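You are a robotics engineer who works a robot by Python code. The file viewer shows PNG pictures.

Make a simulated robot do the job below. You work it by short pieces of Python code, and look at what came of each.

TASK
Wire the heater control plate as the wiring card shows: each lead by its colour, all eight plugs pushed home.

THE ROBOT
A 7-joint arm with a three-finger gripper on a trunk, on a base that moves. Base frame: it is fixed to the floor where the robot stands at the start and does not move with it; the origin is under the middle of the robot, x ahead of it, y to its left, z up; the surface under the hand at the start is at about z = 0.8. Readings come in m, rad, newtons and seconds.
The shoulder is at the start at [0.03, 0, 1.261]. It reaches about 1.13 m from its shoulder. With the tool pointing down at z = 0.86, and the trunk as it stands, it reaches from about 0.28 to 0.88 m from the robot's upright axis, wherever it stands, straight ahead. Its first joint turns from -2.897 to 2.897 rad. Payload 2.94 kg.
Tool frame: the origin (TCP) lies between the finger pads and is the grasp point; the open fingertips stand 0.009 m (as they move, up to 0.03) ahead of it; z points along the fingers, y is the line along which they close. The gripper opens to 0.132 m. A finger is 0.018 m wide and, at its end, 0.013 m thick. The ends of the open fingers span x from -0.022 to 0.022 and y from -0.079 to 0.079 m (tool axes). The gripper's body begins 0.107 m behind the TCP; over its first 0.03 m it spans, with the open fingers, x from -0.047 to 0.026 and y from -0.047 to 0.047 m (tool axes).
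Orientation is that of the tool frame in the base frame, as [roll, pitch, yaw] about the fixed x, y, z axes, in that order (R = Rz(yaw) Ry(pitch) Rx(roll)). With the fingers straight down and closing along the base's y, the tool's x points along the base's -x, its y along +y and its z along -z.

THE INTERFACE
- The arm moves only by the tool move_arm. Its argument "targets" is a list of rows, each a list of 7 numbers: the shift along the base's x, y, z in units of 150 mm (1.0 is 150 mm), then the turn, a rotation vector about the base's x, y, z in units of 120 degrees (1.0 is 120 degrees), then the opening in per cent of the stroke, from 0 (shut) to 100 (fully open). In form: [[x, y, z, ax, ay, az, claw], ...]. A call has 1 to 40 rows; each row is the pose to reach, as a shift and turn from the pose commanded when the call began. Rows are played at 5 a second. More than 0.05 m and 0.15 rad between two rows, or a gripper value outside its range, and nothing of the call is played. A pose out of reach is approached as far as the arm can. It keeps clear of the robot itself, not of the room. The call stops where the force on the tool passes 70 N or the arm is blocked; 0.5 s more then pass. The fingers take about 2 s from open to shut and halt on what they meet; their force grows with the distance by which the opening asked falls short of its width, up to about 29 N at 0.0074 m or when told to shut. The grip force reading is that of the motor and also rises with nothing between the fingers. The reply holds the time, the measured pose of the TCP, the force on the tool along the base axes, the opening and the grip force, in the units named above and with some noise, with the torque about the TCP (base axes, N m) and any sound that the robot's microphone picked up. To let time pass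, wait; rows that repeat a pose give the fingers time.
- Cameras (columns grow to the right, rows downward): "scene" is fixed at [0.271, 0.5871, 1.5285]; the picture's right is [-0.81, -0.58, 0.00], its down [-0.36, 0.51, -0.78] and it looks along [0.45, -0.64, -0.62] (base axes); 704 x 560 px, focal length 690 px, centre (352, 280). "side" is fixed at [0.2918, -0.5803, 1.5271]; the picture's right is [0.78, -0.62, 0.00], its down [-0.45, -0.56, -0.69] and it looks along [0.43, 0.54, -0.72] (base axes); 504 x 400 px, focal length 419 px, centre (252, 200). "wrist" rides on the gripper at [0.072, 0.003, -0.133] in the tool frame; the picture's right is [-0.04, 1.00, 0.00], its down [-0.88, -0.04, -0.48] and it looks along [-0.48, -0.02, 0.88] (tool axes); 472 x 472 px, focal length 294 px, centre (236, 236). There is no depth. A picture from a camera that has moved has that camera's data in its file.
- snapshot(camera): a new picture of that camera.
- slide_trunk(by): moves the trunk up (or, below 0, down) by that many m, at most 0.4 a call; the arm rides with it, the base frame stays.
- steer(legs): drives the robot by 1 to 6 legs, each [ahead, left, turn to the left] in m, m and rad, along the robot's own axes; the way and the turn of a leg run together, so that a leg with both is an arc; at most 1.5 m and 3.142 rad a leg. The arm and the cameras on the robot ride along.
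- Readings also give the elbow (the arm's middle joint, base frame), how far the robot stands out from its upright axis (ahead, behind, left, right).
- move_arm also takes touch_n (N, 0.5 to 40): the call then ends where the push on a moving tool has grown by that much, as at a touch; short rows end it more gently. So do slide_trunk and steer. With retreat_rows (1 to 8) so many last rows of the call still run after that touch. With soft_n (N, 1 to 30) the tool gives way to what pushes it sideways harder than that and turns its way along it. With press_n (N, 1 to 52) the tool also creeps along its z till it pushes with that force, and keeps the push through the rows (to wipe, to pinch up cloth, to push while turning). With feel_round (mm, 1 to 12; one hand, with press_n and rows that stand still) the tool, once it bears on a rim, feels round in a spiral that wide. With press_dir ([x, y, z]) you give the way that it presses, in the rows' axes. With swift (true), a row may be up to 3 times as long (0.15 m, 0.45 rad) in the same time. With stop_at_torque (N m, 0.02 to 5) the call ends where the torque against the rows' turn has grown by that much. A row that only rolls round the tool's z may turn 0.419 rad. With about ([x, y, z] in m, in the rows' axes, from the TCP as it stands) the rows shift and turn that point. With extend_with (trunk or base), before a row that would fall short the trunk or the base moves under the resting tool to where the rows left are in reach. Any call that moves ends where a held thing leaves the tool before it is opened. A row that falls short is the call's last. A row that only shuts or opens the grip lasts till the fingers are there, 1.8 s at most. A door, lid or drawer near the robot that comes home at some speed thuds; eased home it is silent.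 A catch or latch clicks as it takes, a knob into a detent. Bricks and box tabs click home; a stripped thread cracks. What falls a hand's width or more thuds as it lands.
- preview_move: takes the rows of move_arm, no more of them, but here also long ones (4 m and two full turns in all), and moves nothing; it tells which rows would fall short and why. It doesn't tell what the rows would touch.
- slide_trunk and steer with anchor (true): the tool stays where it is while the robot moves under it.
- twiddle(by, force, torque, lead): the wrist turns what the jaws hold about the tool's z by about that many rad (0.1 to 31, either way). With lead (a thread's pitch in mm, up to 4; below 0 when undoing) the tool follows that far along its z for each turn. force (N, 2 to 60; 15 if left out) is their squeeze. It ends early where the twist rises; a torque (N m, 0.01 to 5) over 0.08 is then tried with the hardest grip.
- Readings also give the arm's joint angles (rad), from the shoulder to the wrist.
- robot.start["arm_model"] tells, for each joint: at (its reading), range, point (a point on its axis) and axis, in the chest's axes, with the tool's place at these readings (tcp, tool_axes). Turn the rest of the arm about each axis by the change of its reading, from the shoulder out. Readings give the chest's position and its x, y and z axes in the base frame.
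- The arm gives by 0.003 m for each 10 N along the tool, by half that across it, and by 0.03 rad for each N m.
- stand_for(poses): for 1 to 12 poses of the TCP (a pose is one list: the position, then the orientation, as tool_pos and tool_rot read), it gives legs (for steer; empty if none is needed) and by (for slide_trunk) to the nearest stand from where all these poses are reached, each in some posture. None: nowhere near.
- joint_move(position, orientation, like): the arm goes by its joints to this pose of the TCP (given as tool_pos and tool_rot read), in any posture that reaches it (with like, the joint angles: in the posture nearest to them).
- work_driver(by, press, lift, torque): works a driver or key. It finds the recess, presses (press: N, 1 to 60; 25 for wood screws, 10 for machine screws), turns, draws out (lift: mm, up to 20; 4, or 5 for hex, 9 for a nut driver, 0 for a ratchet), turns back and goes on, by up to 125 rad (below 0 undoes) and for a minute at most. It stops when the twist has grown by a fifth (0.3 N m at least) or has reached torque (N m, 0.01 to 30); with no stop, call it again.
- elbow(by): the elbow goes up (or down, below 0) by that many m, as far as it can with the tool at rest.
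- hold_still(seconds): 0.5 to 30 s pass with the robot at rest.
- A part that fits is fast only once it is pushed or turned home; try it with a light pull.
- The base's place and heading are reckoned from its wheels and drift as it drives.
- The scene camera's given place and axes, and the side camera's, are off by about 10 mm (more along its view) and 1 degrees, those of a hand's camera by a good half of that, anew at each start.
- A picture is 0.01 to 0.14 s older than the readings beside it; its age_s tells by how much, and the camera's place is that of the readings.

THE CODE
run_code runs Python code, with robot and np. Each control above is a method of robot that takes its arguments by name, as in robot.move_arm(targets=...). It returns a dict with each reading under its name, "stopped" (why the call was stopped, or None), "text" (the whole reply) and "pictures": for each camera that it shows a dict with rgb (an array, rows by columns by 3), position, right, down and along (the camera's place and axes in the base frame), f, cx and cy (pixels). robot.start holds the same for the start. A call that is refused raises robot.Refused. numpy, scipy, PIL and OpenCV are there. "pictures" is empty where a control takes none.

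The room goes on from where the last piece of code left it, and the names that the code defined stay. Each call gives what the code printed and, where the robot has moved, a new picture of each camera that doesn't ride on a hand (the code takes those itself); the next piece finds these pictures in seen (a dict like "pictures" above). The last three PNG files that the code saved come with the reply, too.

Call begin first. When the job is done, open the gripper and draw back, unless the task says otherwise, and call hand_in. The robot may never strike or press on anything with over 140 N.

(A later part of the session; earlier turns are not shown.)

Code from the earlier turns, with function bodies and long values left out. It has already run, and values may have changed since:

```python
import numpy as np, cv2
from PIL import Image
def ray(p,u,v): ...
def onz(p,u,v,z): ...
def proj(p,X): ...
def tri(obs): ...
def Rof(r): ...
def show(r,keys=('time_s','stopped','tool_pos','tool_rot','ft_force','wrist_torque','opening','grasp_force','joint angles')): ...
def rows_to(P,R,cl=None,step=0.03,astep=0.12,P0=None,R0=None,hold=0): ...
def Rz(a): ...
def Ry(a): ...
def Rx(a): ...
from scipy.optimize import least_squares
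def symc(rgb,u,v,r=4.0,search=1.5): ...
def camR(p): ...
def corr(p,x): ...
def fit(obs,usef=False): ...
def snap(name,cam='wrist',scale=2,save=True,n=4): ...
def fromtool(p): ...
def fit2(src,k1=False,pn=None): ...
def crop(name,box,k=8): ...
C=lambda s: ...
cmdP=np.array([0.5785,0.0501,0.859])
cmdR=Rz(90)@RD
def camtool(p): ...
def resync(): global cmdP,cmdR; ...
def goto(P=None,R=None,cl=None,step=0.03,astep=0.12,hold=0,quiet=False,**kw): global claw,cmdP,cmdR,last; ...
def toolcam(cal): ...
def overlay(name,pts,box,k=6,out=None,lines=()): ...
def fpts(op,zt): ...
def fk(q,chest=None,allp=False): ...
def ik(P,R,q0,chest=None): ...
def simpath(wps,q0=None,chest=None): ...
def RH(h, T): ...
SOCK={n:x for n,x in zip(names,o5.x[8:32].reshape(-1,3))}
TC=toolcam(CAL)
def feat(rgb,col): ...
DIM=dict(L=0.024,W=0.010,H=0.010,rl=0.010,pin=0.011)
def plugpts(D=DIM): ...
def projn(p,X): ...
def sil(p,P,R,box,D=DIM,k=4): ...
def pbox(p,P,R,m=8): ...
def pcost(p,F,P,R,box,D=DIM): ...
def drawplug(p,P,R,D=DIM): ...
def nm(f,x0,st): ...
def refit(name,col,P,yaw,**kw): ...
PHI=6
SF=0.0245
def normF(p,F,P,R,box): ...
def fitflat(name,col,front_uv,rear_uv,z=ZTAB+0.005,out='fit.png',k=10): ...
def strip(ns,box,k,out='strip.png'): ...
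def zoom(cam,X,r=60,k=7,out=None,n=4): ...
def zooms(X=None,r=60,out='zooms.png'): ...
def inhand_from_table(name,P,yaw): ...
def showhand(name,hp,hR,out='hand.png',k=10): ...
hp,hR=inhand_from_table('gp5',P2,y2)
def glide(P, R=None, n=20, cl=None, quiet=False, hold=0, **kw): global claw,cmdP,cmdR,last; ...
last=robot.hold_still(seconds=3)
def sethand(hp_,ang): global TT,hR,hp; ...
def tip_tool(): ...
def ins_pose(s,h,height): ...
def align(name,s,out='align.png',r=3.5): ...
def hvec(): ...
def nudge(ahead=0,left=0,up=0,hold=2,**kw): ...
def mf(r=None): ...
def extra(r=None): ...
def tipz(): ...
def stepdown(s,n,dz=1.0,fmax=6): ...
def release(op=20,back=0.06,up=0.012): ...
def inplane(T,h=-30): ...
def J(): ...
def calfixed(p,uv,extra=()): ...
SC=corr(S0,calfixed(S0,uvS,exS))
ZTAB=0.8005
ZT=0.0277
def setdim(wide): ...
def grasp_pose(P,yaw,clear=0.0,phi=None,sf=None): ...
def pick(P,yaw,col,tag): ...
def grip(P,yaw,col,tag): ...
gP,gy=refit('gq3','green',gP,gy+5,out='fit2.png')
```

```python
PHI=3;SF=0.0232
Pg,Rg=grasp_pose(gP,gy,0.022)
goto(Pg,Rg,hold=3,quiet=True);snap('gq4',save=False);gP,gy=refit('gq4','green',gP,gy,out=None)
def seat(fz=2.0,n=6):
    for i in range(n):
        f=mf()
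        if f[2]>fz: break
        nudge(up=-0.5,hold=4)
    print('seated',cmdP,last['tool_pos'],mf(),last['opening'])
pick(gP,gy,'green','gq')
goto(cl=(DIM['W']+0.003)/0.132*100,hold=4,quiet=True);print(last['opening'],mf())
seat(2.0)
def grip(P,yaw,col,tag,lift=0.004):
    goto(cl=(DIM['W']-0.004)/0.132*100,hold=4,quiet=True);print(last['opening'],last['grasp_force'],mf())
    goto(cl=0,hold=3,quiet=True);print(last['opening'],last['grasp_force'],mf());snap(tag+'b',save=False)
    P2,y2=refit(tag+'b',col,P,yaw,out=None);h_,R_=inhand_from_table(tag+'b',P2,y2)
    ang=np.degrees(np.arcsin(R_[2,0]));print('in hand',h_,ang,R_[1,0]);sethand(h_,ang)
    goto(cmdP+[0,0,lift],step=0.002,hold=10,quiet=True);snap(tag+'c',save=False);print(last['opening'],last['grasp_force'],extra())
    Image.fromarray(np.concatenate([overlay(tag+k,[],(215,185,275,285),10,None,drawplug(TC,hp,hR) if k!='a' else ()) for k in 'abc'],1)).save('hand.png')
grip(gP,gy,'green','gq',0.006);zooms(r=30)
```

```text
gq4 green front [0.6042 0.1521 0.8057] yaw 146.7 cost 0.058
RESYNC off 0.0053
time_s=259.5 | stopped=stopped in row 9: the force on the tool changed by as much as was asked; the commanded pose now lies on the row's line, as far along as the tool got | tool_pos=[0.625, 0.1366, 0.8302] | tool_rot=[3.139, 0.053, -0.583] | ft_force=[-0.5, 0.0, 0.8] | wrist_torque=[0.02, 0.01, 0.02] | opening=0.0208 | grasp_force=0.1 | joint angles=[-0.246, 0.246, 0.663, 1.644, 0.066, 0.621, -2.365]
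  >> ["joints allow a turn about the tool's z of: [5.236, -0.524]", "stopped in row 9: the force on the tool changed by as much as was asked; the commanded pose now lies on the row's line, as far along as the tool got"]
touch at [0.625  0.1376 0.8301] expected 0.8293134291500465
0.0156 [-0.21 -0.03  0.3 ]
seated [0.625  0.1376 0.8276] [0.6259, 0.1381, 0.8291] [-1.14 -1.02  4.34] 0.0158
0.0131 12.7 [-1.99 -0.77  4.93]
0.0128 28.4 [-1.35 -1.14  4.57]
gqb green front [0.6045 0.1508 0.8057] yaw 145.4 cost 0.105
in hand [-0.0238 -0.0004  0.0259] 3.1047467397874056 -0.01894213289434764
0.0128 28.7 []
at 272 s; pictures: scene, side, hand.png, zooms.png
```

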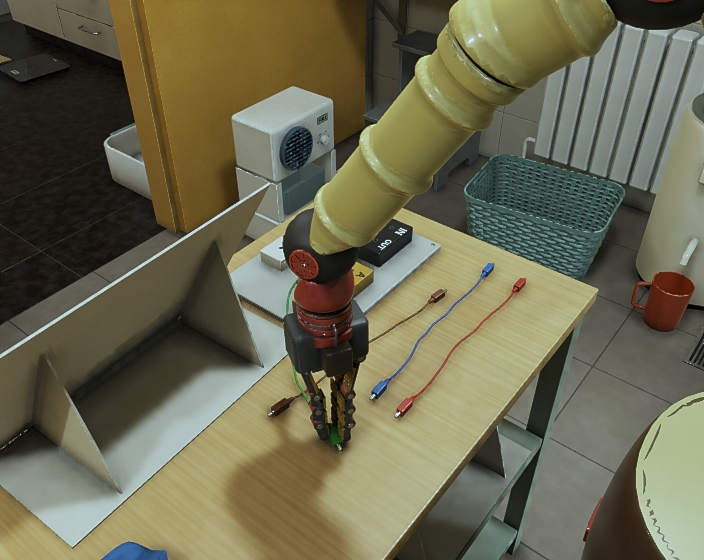

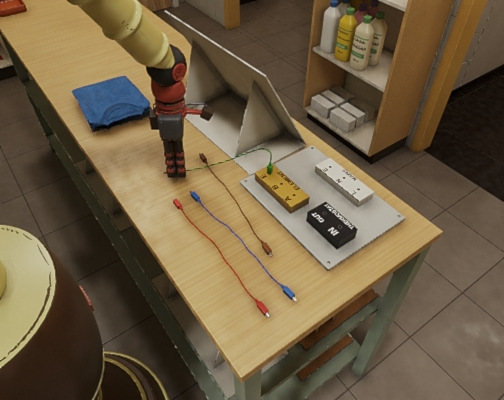

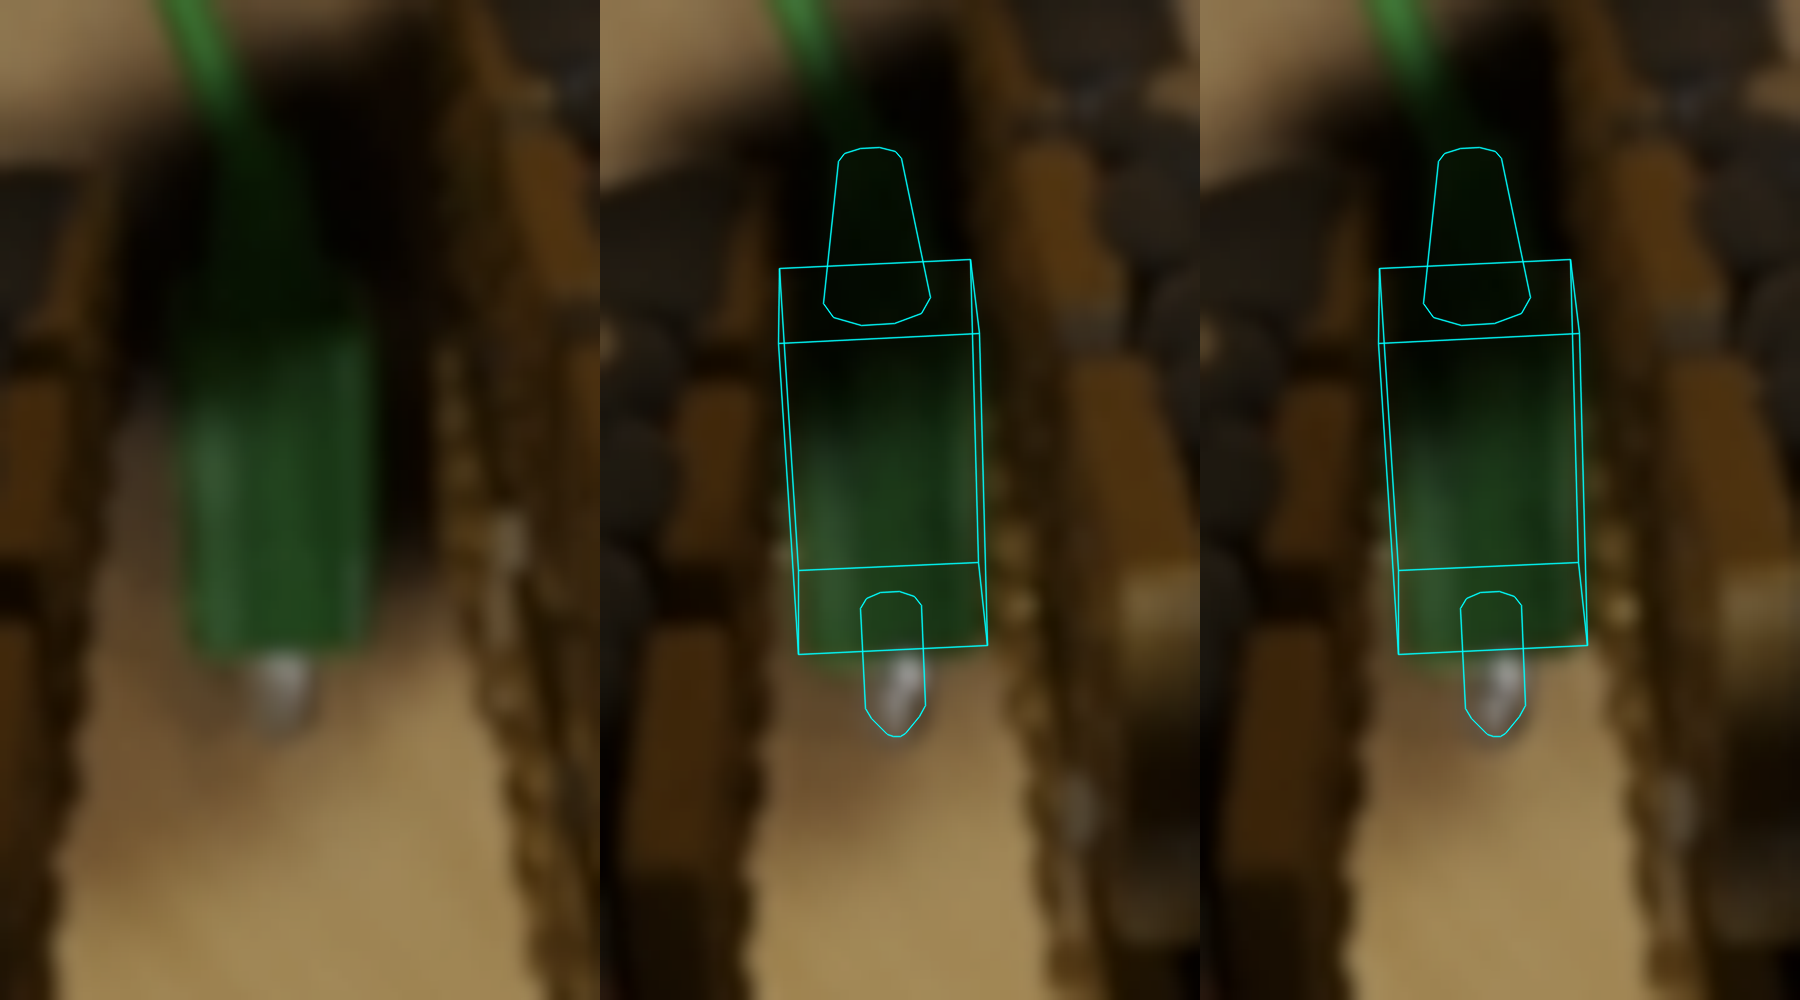

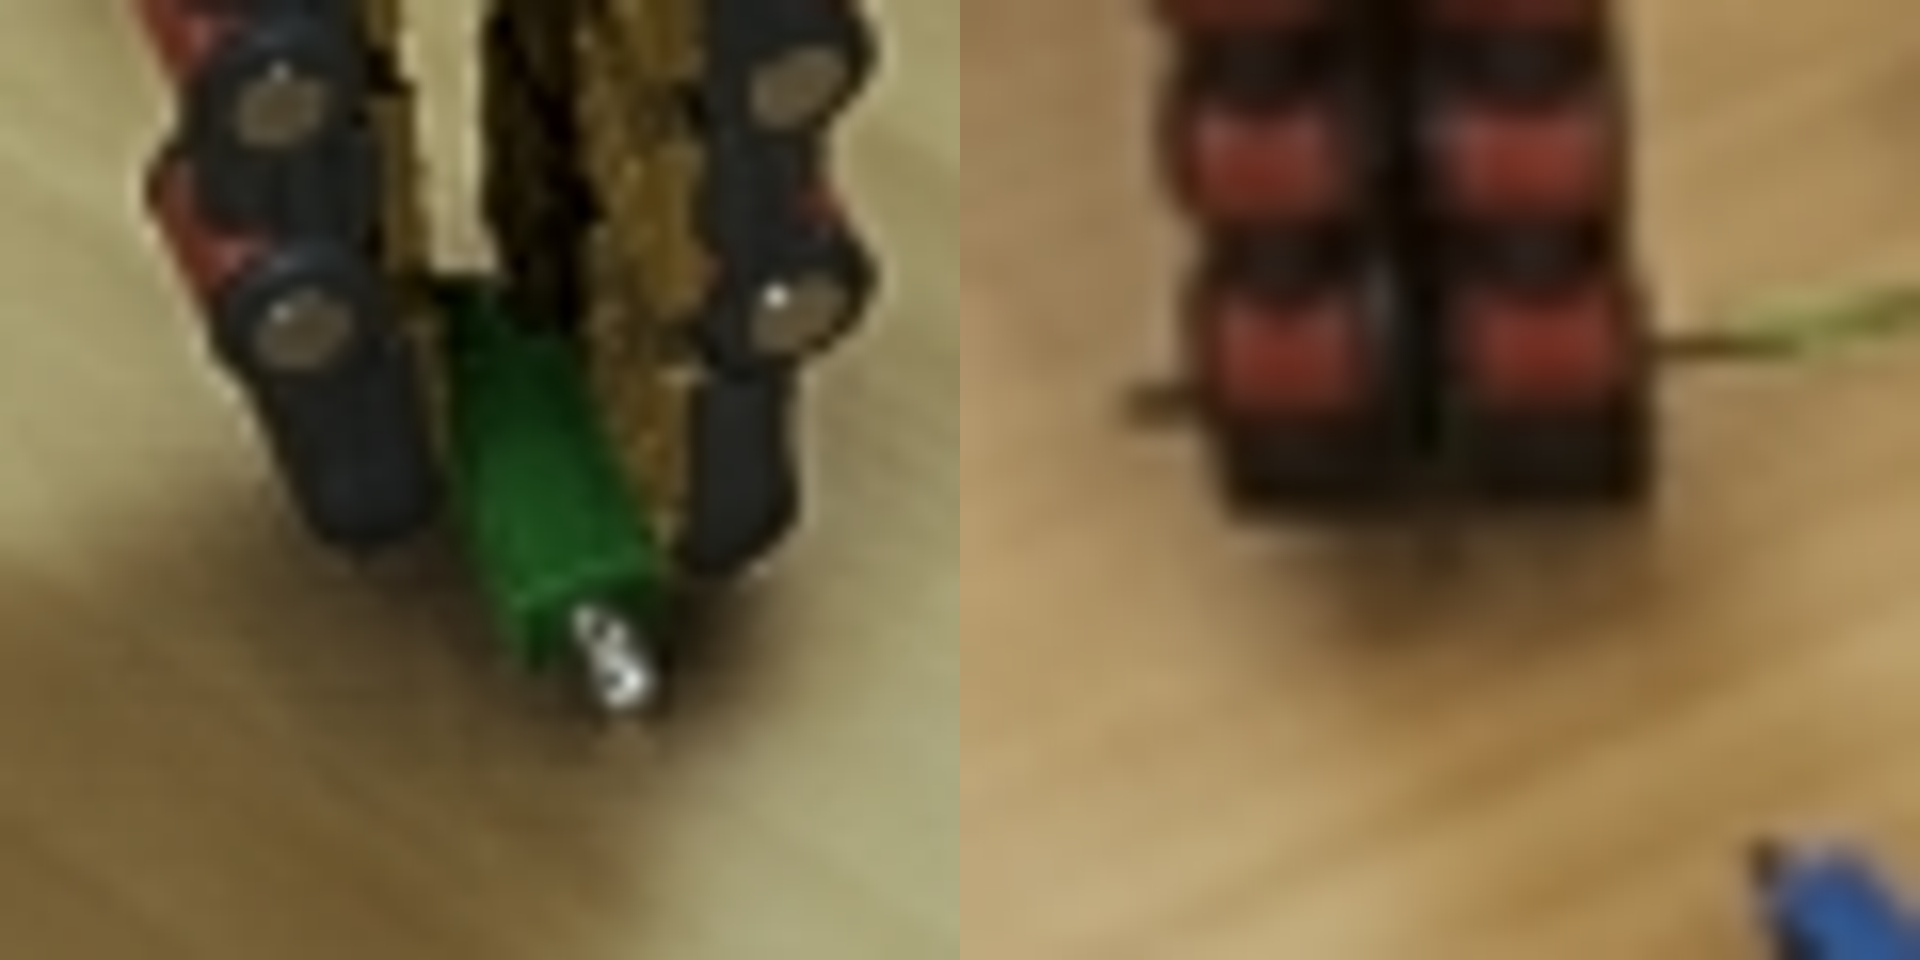

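```python
nudge(up=6);last=robot.hold_still(seconds=12);show(last);snap('gqd',save=False)
Image.fromarray(np.concatenate([overlay('gq'+k,[],(215,185,275,285),10,None,drawplug(TC,hp,hR)) for k in 'cd'],1)).save('hand.png')
```

```text
time_s=285.6 | stopped=None | tool_pos=[0.6252, 0.137, 0.839] | tool_rot=[-3.142, 0.057, -0.584] | ft_force=[0.8, 0.5, 0.5] | wrist_torque=[-0.01, -0.02, 0.0] | opening=0.0131 | grasp_force=28.5 | joint angles=[-0.244, 0.232, 0.656, 1.649, 0.07, 0.637, -2.367]
  >> ['mean force: [0.05, 0.06, -0.09]']
at 286 s; pictures: scene, side, hand.png
```

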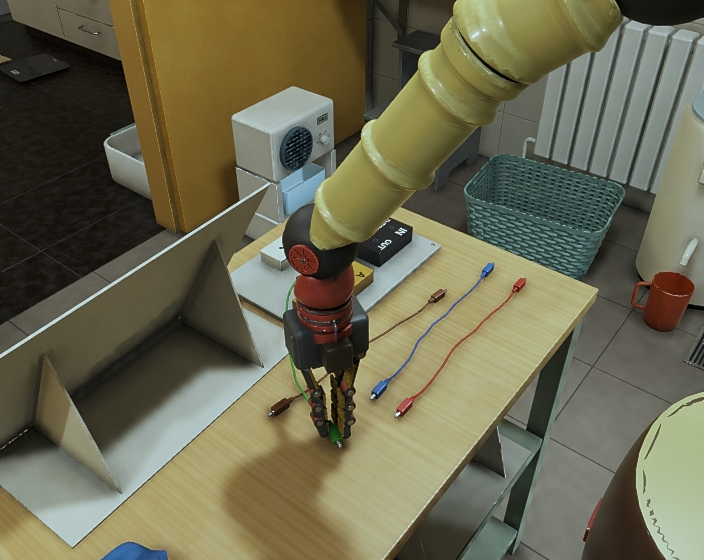

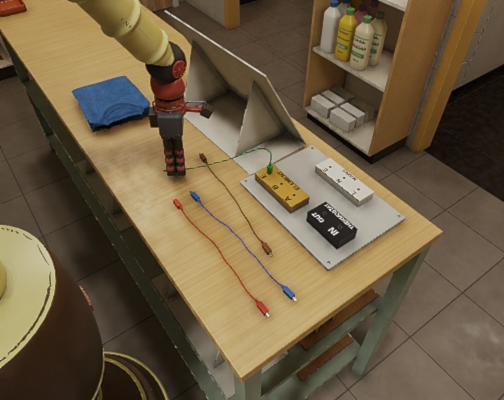

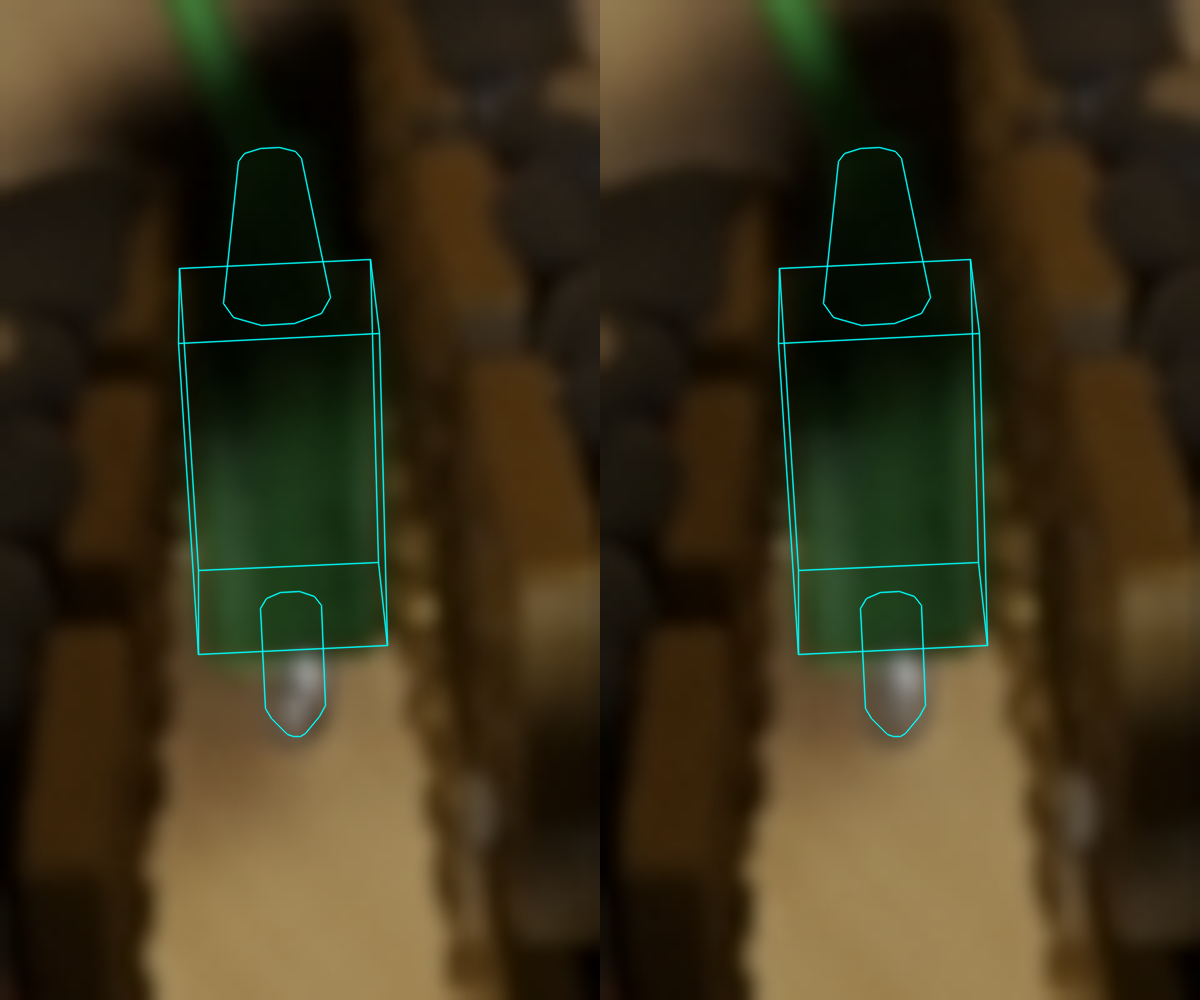

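```python
sethand([-0.0240,-0.0002,0.0257],3.1)
glide([0.645,0.09,0.93],RH(-45,-3),12,quiet=True);J()
glide([0.66,-0.06,1.02],inplane(0),16,quiet=True);J()
goto([0.66,-0.06,1.02],inplane(25),quiet=True);J()
goto([0.66,-0.06,1.02],inplane(84),quiet=True);J()
glide([0.74,-0.10,1.07],Rz(40)@inplane(84),16);J()
snap('gq5')
```

```text
[-0.143, 0.136, 0.569, 1.655, 0.065, 0.808, -2.257] None
[0.117, 0.065, 0.487, 1.627, -0.003, 0.958, -2.726] None
[0.119, -0.209, 0.616, 1.89, 0.009, 0.403, -2.742] None
[0.12, -0.398, 1.201, 2.033, -0.005, -1.162, -2.73] None
time_s=301.0 | stopped=None | tool_pos=[0.7394, -0.1007, 1.07] | tool_rot=[-1.818, -1.148, -0.762] | ft_force=[0.0, 0.4, 0.0] | wrist_torque=[0.01, -0.01, -0.03] | opening=0.0131 | grasp_force=28.6 | joint angles=[0.572, -0.04, 0.983, 1.62, -1.267, -1.262, -2.18]
  >> ["joints allow a turn about the tool's z of: [5.236, -0.873]"]
[0.572, -0.04, 0.983, 1.62, -1.267, -1.262, -2.18] None
at 301 s; pictures: scene, side, gq5.png
```

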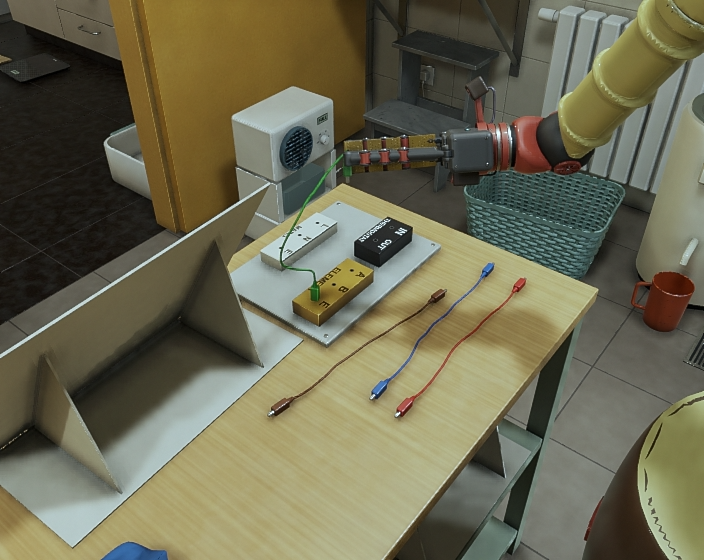

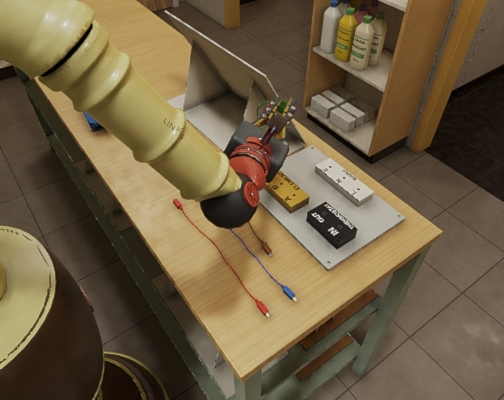

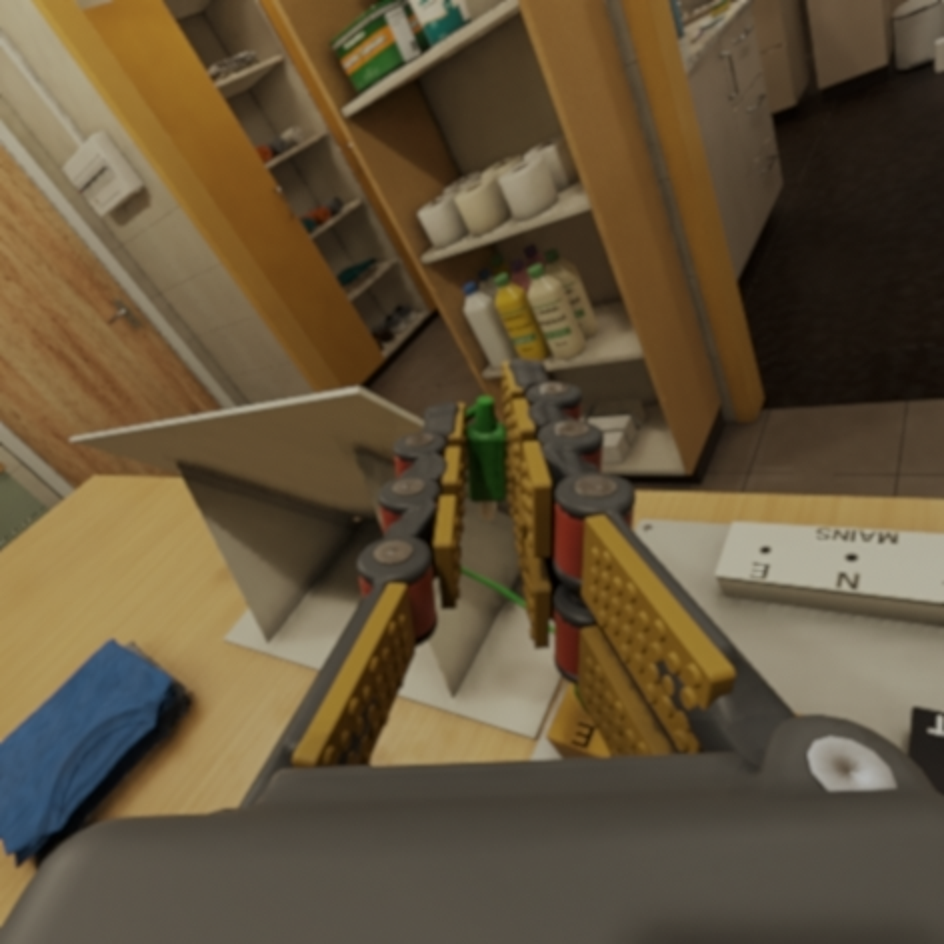

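```python
cs=[onz(C('c2'),u/2,v/2,0.8458) for u,v in ((534,105),(666,105),(637,339),(527,339))];print('thermostat top',np.array(cs))
cs=[onz(C('c2'),u/2,v/2,0.8376) for u,v in ((282,256),(383,255),(404,522),(321,521))];print('mains top',np.array(cs))
P,R=ins_pose('E',80,-0.012)
print(P,robot.preview_move(targets=rows_to(P,R,P0=cmdP,R0=cmdR))['text'])
for dz in (0,-0.08,-0.14):
    print(dz,ik(P,R,np.array([0.5,1.2,0.4,0.4,-1.7,-1.7,-2.2]),np.array(last['chest position'])+[0,0,dz]))
print(last['trunk travel left (down, up)'],last['chest position'])
```

```text
thermostat top [[ 0.8143 -0.2845  0.8458]
 [ 0.7599 -0.2815  0.8458]
 [ 0.7642 -0.1839  0.8458]
 [ 0.8181 -0.187   0.8458]]
mains top [[ 0.9323 -0.2308  0.8376]
 [ 0.8848 -0.2286  0.8376]
 [ 0.8914 -0.0787  0.8376]
 [ 0.9402 -0.0823  0.8376]]
[ 0.9109 -0.1301  0.8615] every row is in reach
0 (array([ 0.4939,  1.7989, -0.1324,  0.277 , -1.7421, -1.8422, -1.9759]), np.float64(0.007067531893015286))
-0.08 (array([ 0.4937,  1.4099,  0.2328,  0.3307, -1.7503, -1.8383, -2.0063]), np.float64(0.00028360368811004497))
-0.14 (array([ 0.4936,  1.2682,  0.2943,  0.3822, -1.7425, -1.8433, -1.9771]), np.float64(0.00014352697565106113))
[-0.164, 0.376] [0.1009, 0.0009, 1.1003]
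at 301 s; pictures: scene, side
```

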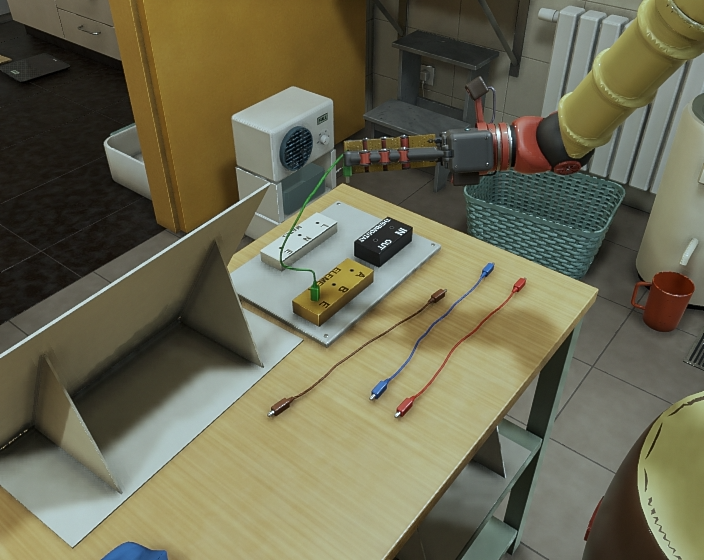

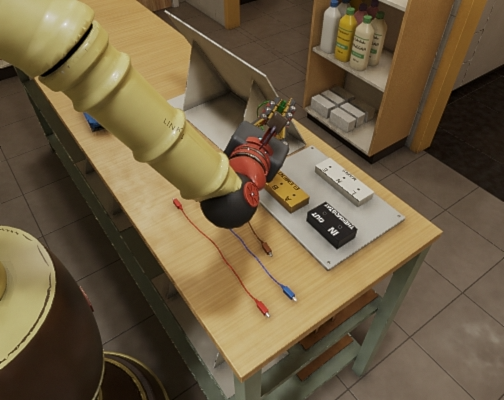

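```python
last=robot.slide_trunk(by=-0.10,anchor=True);show(last);resync();print(cmdP)
def boxlines(p,P,R,lo,hi):
    X=np.array([[x,y,z] for x in (lo[0],hi[0]) for y in (lo[1],hi[1]) for z in (lo[2],hi[2])]);b=projn(p,P+X@R.T)
    return [(b[i],b[j]) for i in range(8) for j in range(i) if bin(i^j).count('1')==1]
glide([0.78,-0.13,1.05],RH(45,TT),14,hold=2);snap('bx','scene',save=False)
u,v=proj(SC,cmdP-cmdR[:,2]*0.13).astype(int)
L=boxlines(SC,cmdP,cmdR,(-.026,-.047,-.18),(.026,.047,-.107))+boxlines(SC,cmdP,cmdR,(-.047,-.022,-.15),(-.026,.022,-.107))
Image.fromarray(np.concatenate([overlay('bx',[],(u-70,v-60,u+70,v+60),7),overlay('bx',[],(u-70,v-60,u+70,v+60),7,None,L)],1)).save('bx.png')
```

```text
time_s=302.6 | stopped=None | tool_pos=[0.7398, -0.1002, 1.0712] | tool_rot=[-1.818, -1.149, -0.764] | ft_force=[0.1, -0.9, 0.1] | wrist_torque=[0.0, 0.03, 0.03] | opening=0.0131 | grasp_force=29.3 | joint angles=[0.572, -0.014, 0.97, 1.628, -1.26, -1.271, -2.204]
  >> ['out of reach, approached as far as the arm can: row 1']
[ 0.74   -0.1003  1.0714]
time_s=305.9 | stopped=None | tool_pos=[0.7819, -0.1297, 1.049] | tool_rot=[3.14, -1.517, 0.79] | ft_force=[0.1, -0.2, -0.5] | wrist_torque=[0.0, 0.01, -0.02] | opening=0.0131 | grasp_force=28.7 | joint angles=[0.611, 0.237, 0.96, 1.297, -1.461, -1.424, -2.501]
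  >> ['mean force: [-0.09, 0.17, 0.3]', "joints allow a turn about the tool's z of: [5.585, -0.524]"]
at 306 s; pictures: scene, side, bx.png
```

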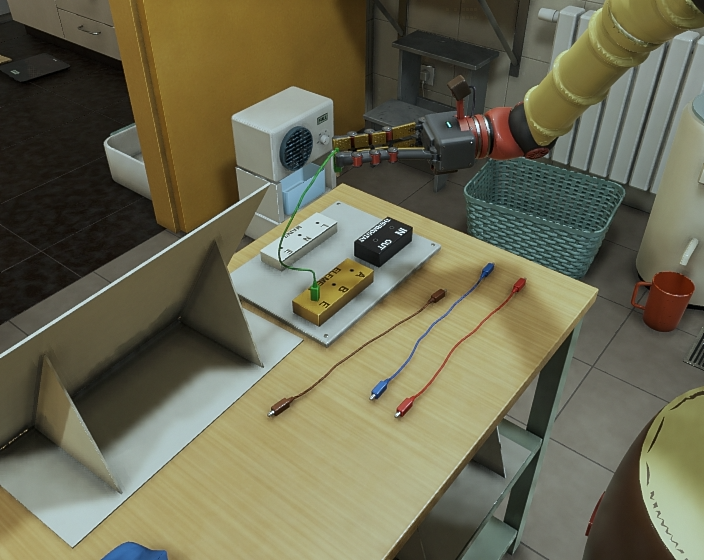

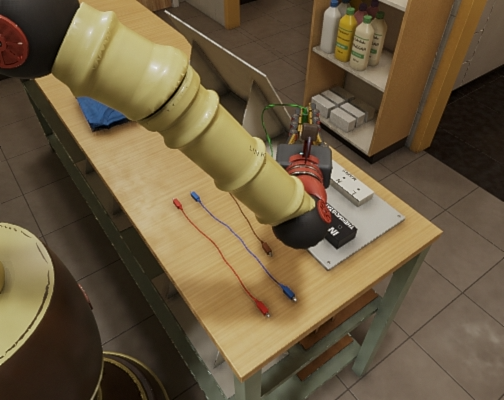

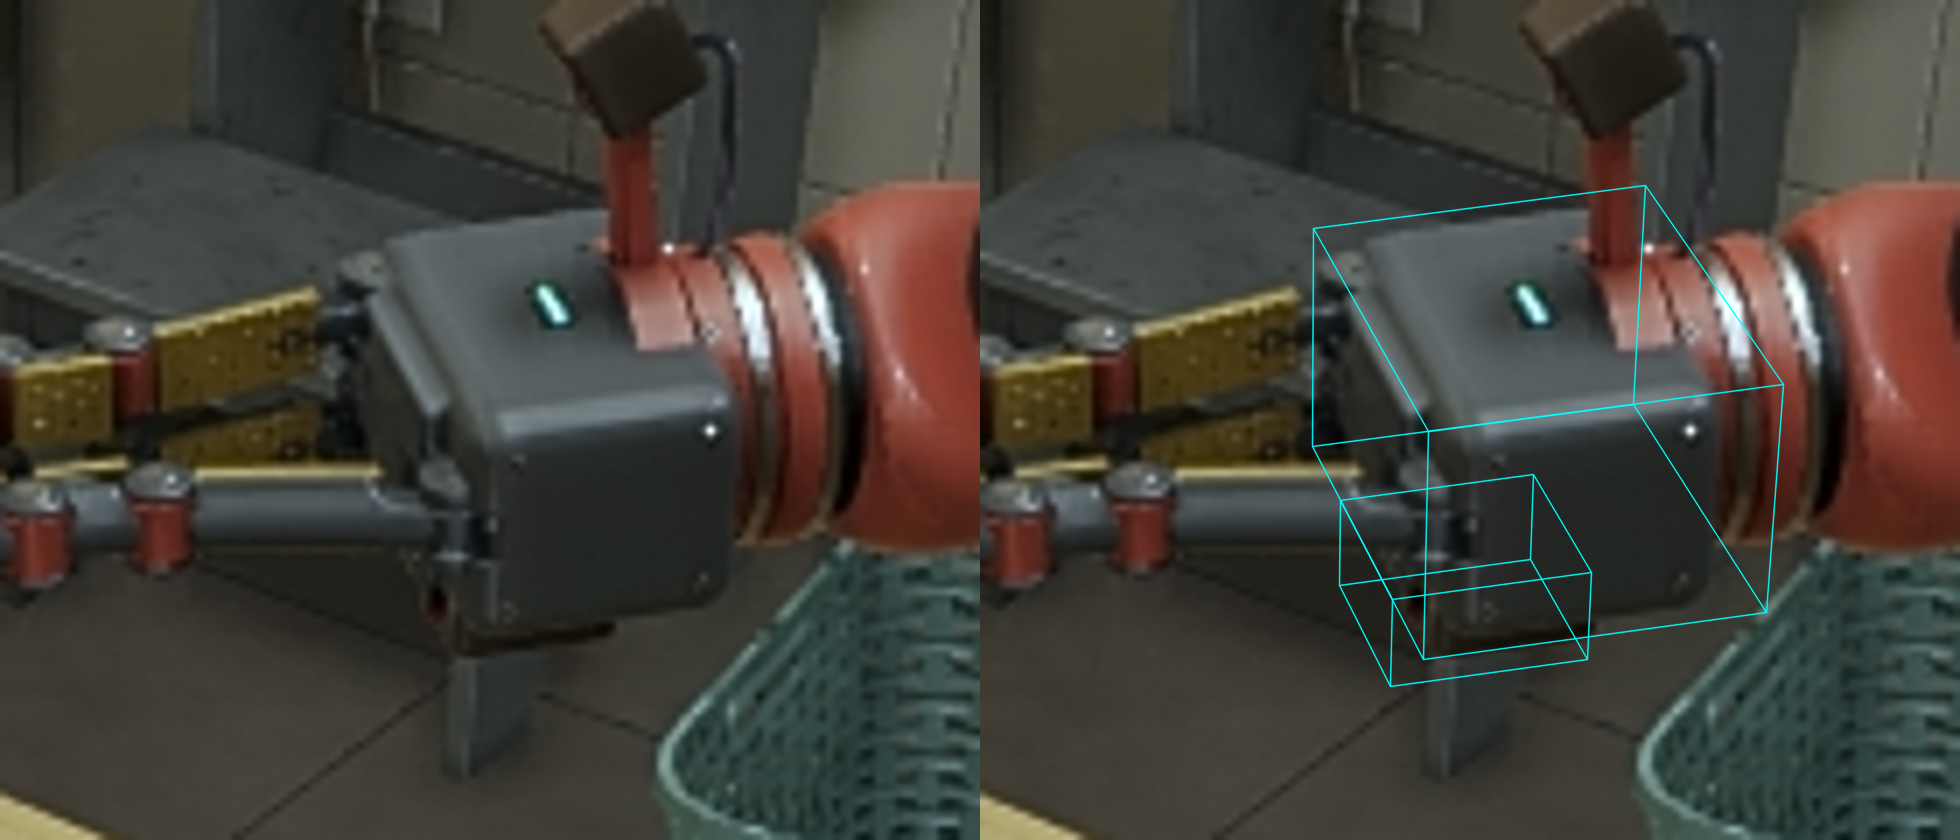

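```python
print(last['chest position'])
glide([0.885,-0.135,1.04],RH(70,TT),18);print(last['chest position'])
last=robot.slide_trunk(by=-0.09);show(last);resync();print(last['chest position'],cmdP)
```

```text
[0.1044, -0.0006, 1.1098]
time_s=309.9 | stopped=None | tool_pos=[0.8846, -0.1353, 1.0395] | tool_rot=[-3.137, -1.524, 1.213] | ft_force=[0.5, 0.6, -0.2] | wrist_torque=[0.0, -0.01, 0.0] | opening=0.0131 | grasp_force=28.9 | joint angles=[0.532, 0.843, 0.595, 0.709, -1.709, -1.695, -2.166]
  >> ["joints allow a turn about the tool's z of: [5.236, -0.873]"]
[0.1064, -0.002, 1.11]
time_s=311.7 | stopped=None | tool_pos=[0.8856, -0.1349, 0.9514] | tool_rot=[3.122, -1.523, 1.238] | ft_force=[-1.0, 0.9, 0.1] | wrist_torque=[0.03, 0.0, 0.01] | opening=0.0131 | grasp_force=29.3 | joint angles=[0.532, 0.84, 0.607, 0.695, -1.709, -1.695, -2.162]
[0.1042, -0.0013, 1.0209] [ 0.885  -0.1345  0.951 ]
at 312 s; pictures: scene, side
```

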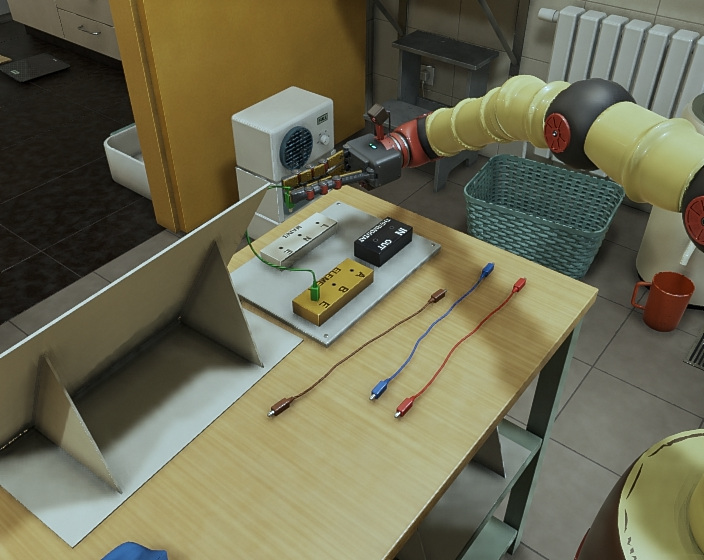

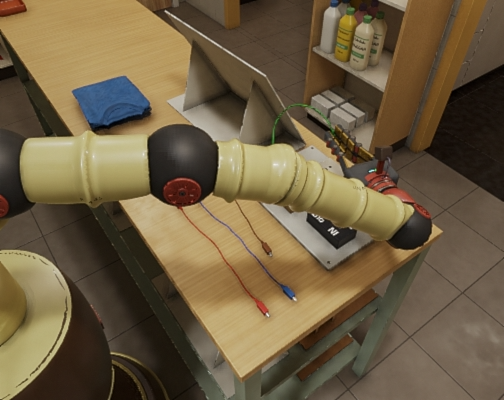

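```python
P,R=ins_pose('E',78,0.010)
glide(P+[0,0,0.025],R,12,quiet=True)
glide(P,R,8,hold=3)
snap('gb1');d=align('gb1','E');zooms(r=50)
```

```text
time_s=317.1 | stopped=None | tool_pos=[0.9104, -0.1304, 0.8824] | tool_rot=[-3.126, -1.512, 1.352] | ft_force=[0.0, 1.0, 0.0] | wrist_torque=[0.03, -0.02, 0.01] | opening=0.0131 | grasp_force=28.7 | joint angles=[0.499, 1.22, 0.384, 0.426, -1.756, -1.806, -2.066]
  >> ['mean force: [0.4, -0.38, -0.06]', "joints allow a turn about the tool's z of: [5.061, -1.047]"]
hole px [244.9 269.4] pred [244.5 267.1] e 0.039 | hole-tip [-0.8899 -2.6221 -7.75  ] ahead -2.75 left 0.34
at 317 s; pictures: scene, side, gb1.png, align.png, zooms.png
```

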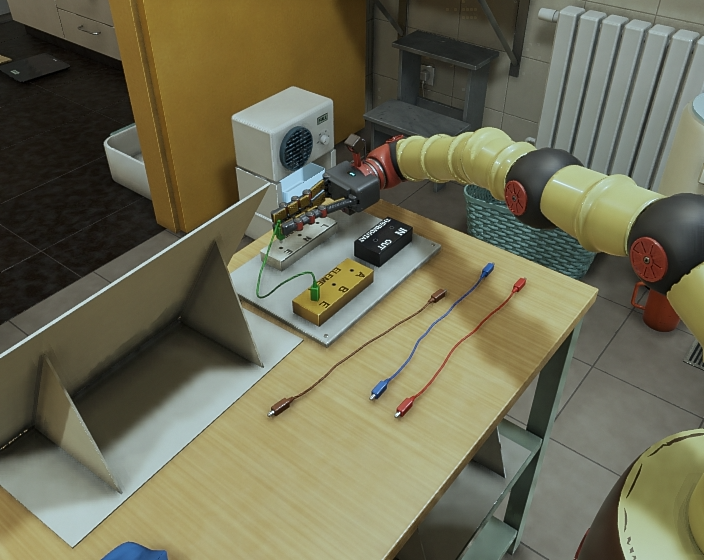

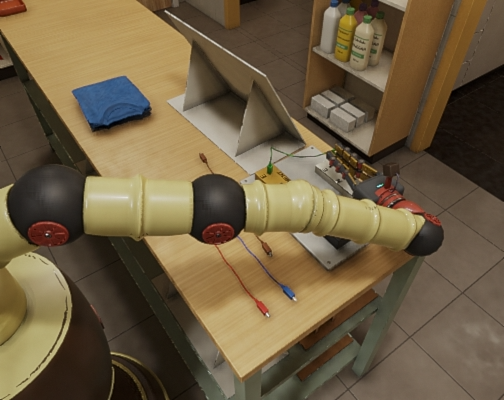

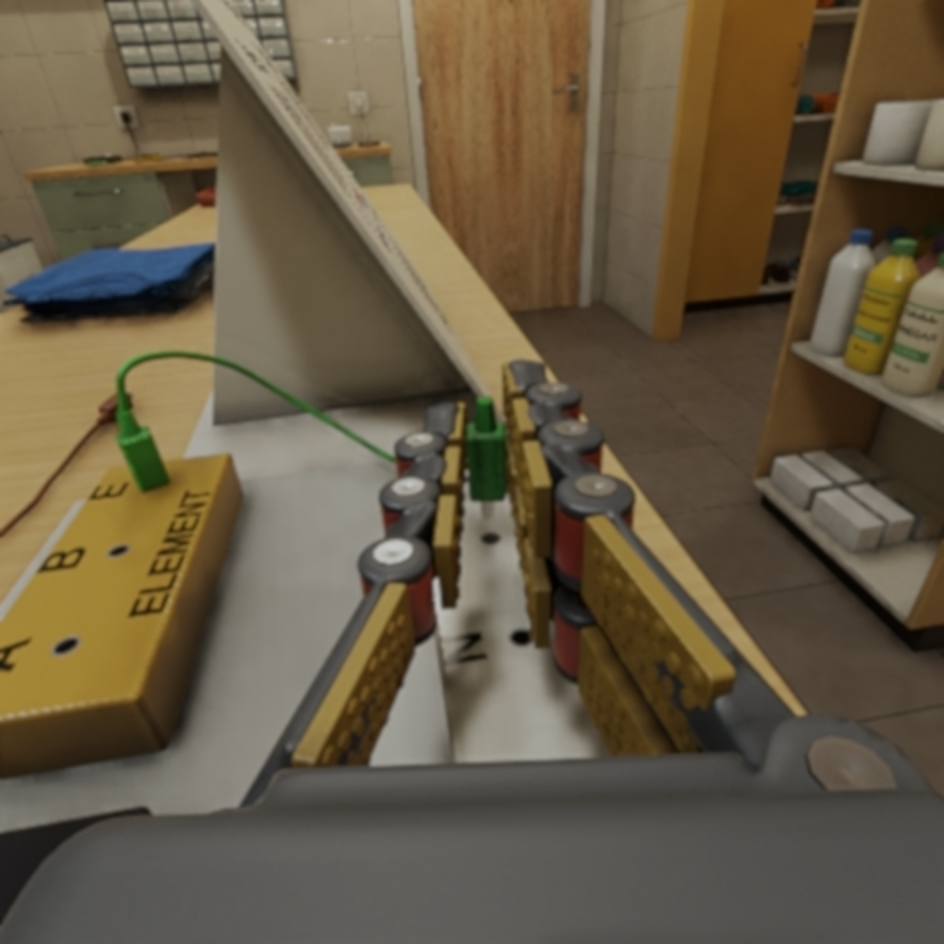

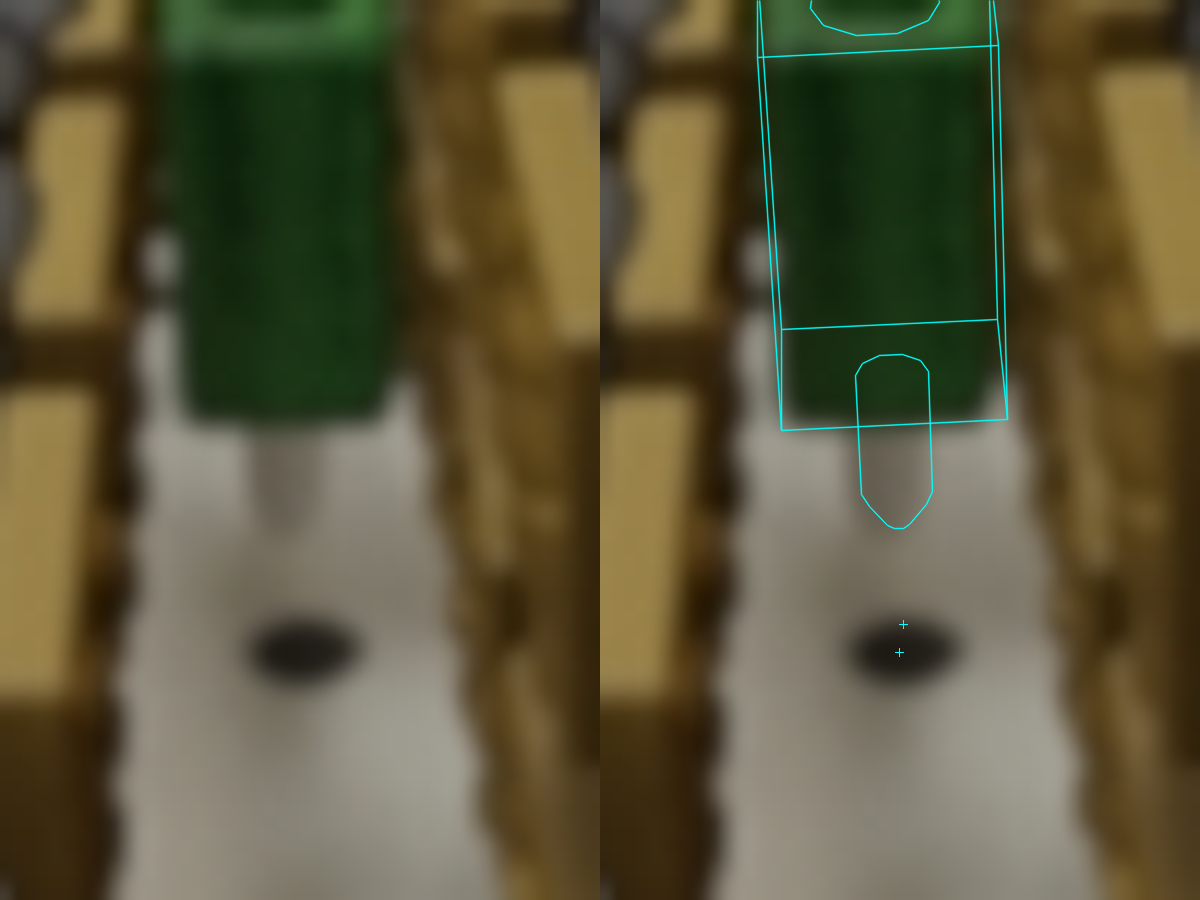

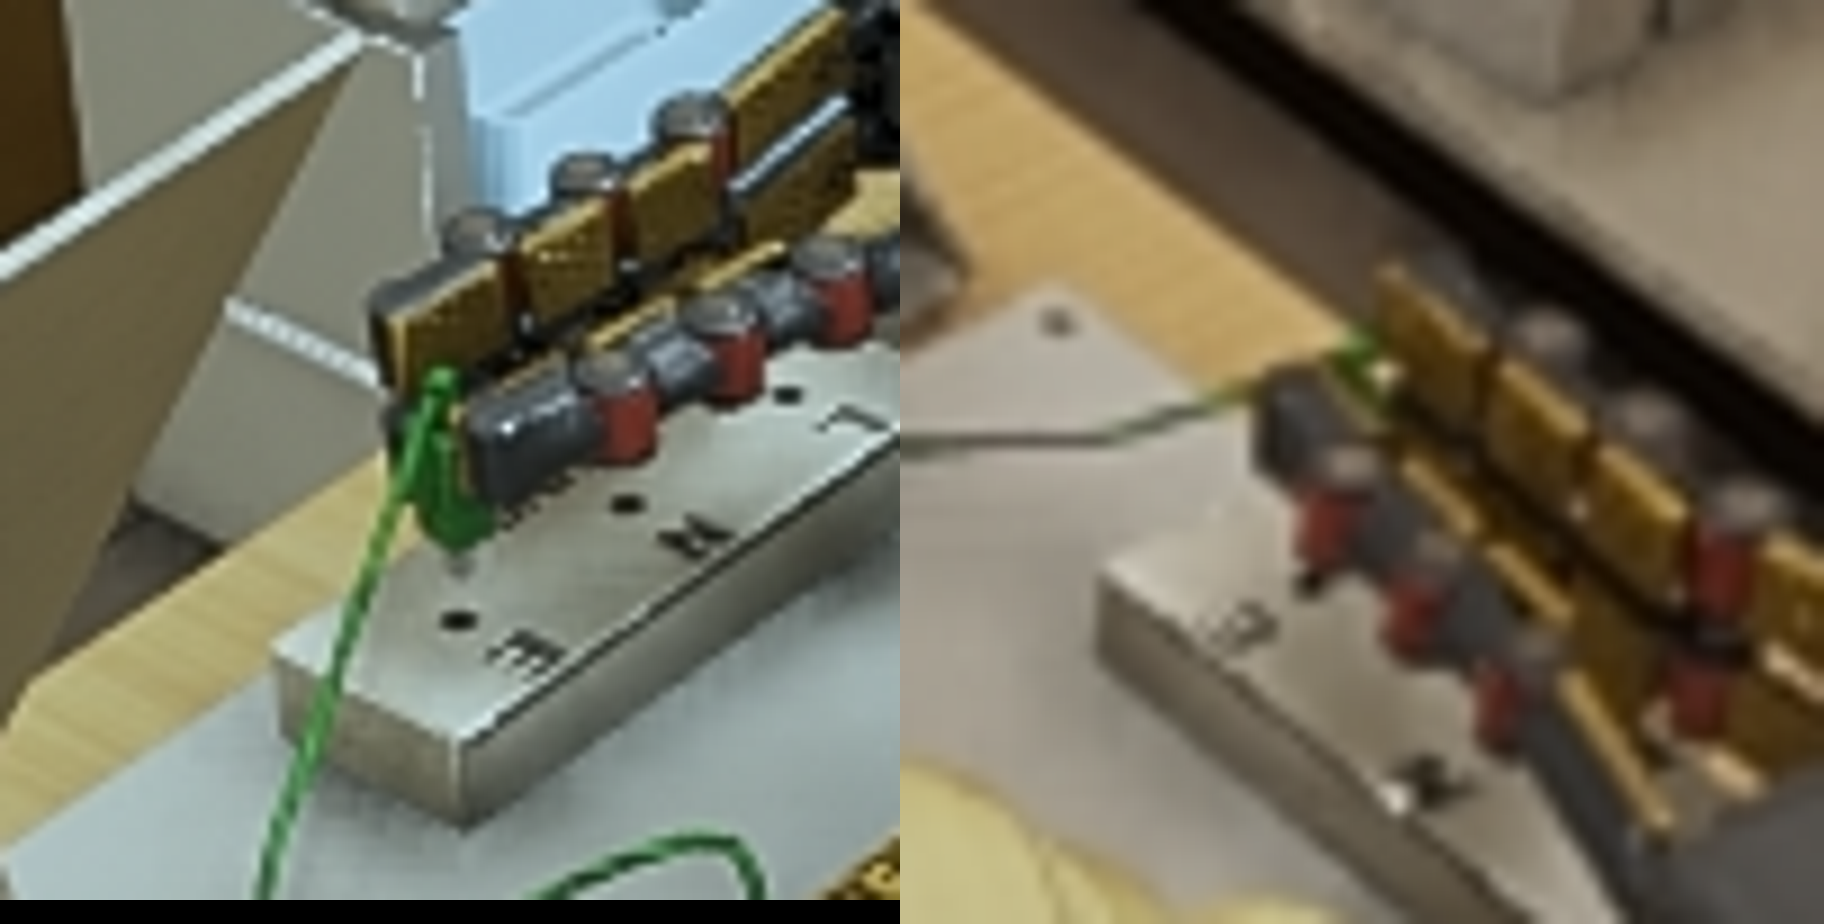

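```python
def align2(name,s,vis,out='align.png',dy=0.0):
    p=C(name);e,u0,v0=symc(p['rgb'],*proj(p,SOCK[s]),r=3.3,search=3);off=np.array([u0,v0])-proj(p,SOCK[s])
    U={s:(u0,v0)}
    for n in vis:
        q=proj(p,SOCK[n]);sc=0.21/((SOCK[n]-p['position'])@p['along'])
        e,u,v=symc(p['rgb'],*(q+off),r=4*sc,search=2)
        if e<0.15:U[n]=(u,v)
        else: print('skip',n,round(e,2))
    f=lambda x:np.r_[np.concatenate([proj(corr(p,np.r_[x,0]),SOCK[n])-U[n] for n in U])/0.15,x[:3]/0.001,x[3:]/0.002]
    o=least_squares(f,np.zeros(6));q=corr(p,np.r_[o.x,0])
    tR=camR(q)@camR(TC).T;tp=q['position']-tR@TC['position'];tip=tp+tR@(tip_tool()+[0,dy,0])
    d=SOCK[s]-tip;hd,lf=hvec();ax=tR@hR[:,0]
    cov=np.linalg.inv(o.jac.T@o.jac)
    print(list(U),'res',np.round(o.fun[:-6]*0.15,2),'| hole from tip: ahead %.2f left %.2f up %.2f'%(d@hd*1e3,d@lf*1e3,d[2]*1e3),'lean deg',np.round(np.degrees([ax@hd,ax@lf]),1),'cmd height',round((tipz()-SOCK[s][2])*1e3,2))
    if out:
        a=overlay(name,[],(220,215,270,290),12);b=overlay(name,[U[s],proj(q,np.r_[tip[:2],SOCK[s][2]])],(220,215,270,290),12,None,drawplug(TC,hp+[0,dy,0],hR))
        Image.fromarray(np.concatenate([a,b],1)).save(out)
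    return np.array([d@hd,d@lf,d[2]])*1e3
sethand([-0.0240,-0.0006,0.0257],3.1)
d=align2('gb1','E',['N','A','B'])
nudge(d[0],d[1],-4,hold=3);snap('gb2',save=False);d=align2('gb2','E',['N','A','B']);zooms(SOCK['E']+[0,0,0.01],r=30)
```

```text
['E', 'N', 'A', 'B'] res [ 0.35  0.03 -0.25 -0.04  0.13  0.07 -0.21 -0.08] | hole from tip: ahead -0.69 left -0.31 up -9.39 lean deg [-0.   0.1] cmd height 10.0
['E', 'N', 'A', 'B'] res [ 0.37 -0.04 -0.26 -0.01  0.12  0.07 -0.2  -0.04] | hole from tip: ahead -0.44 left -0.30 up -4.87 lean deg [0. 0.] cmd height 6.0
at 318 s; pictures: scene, side, align.png, zooms.png
```

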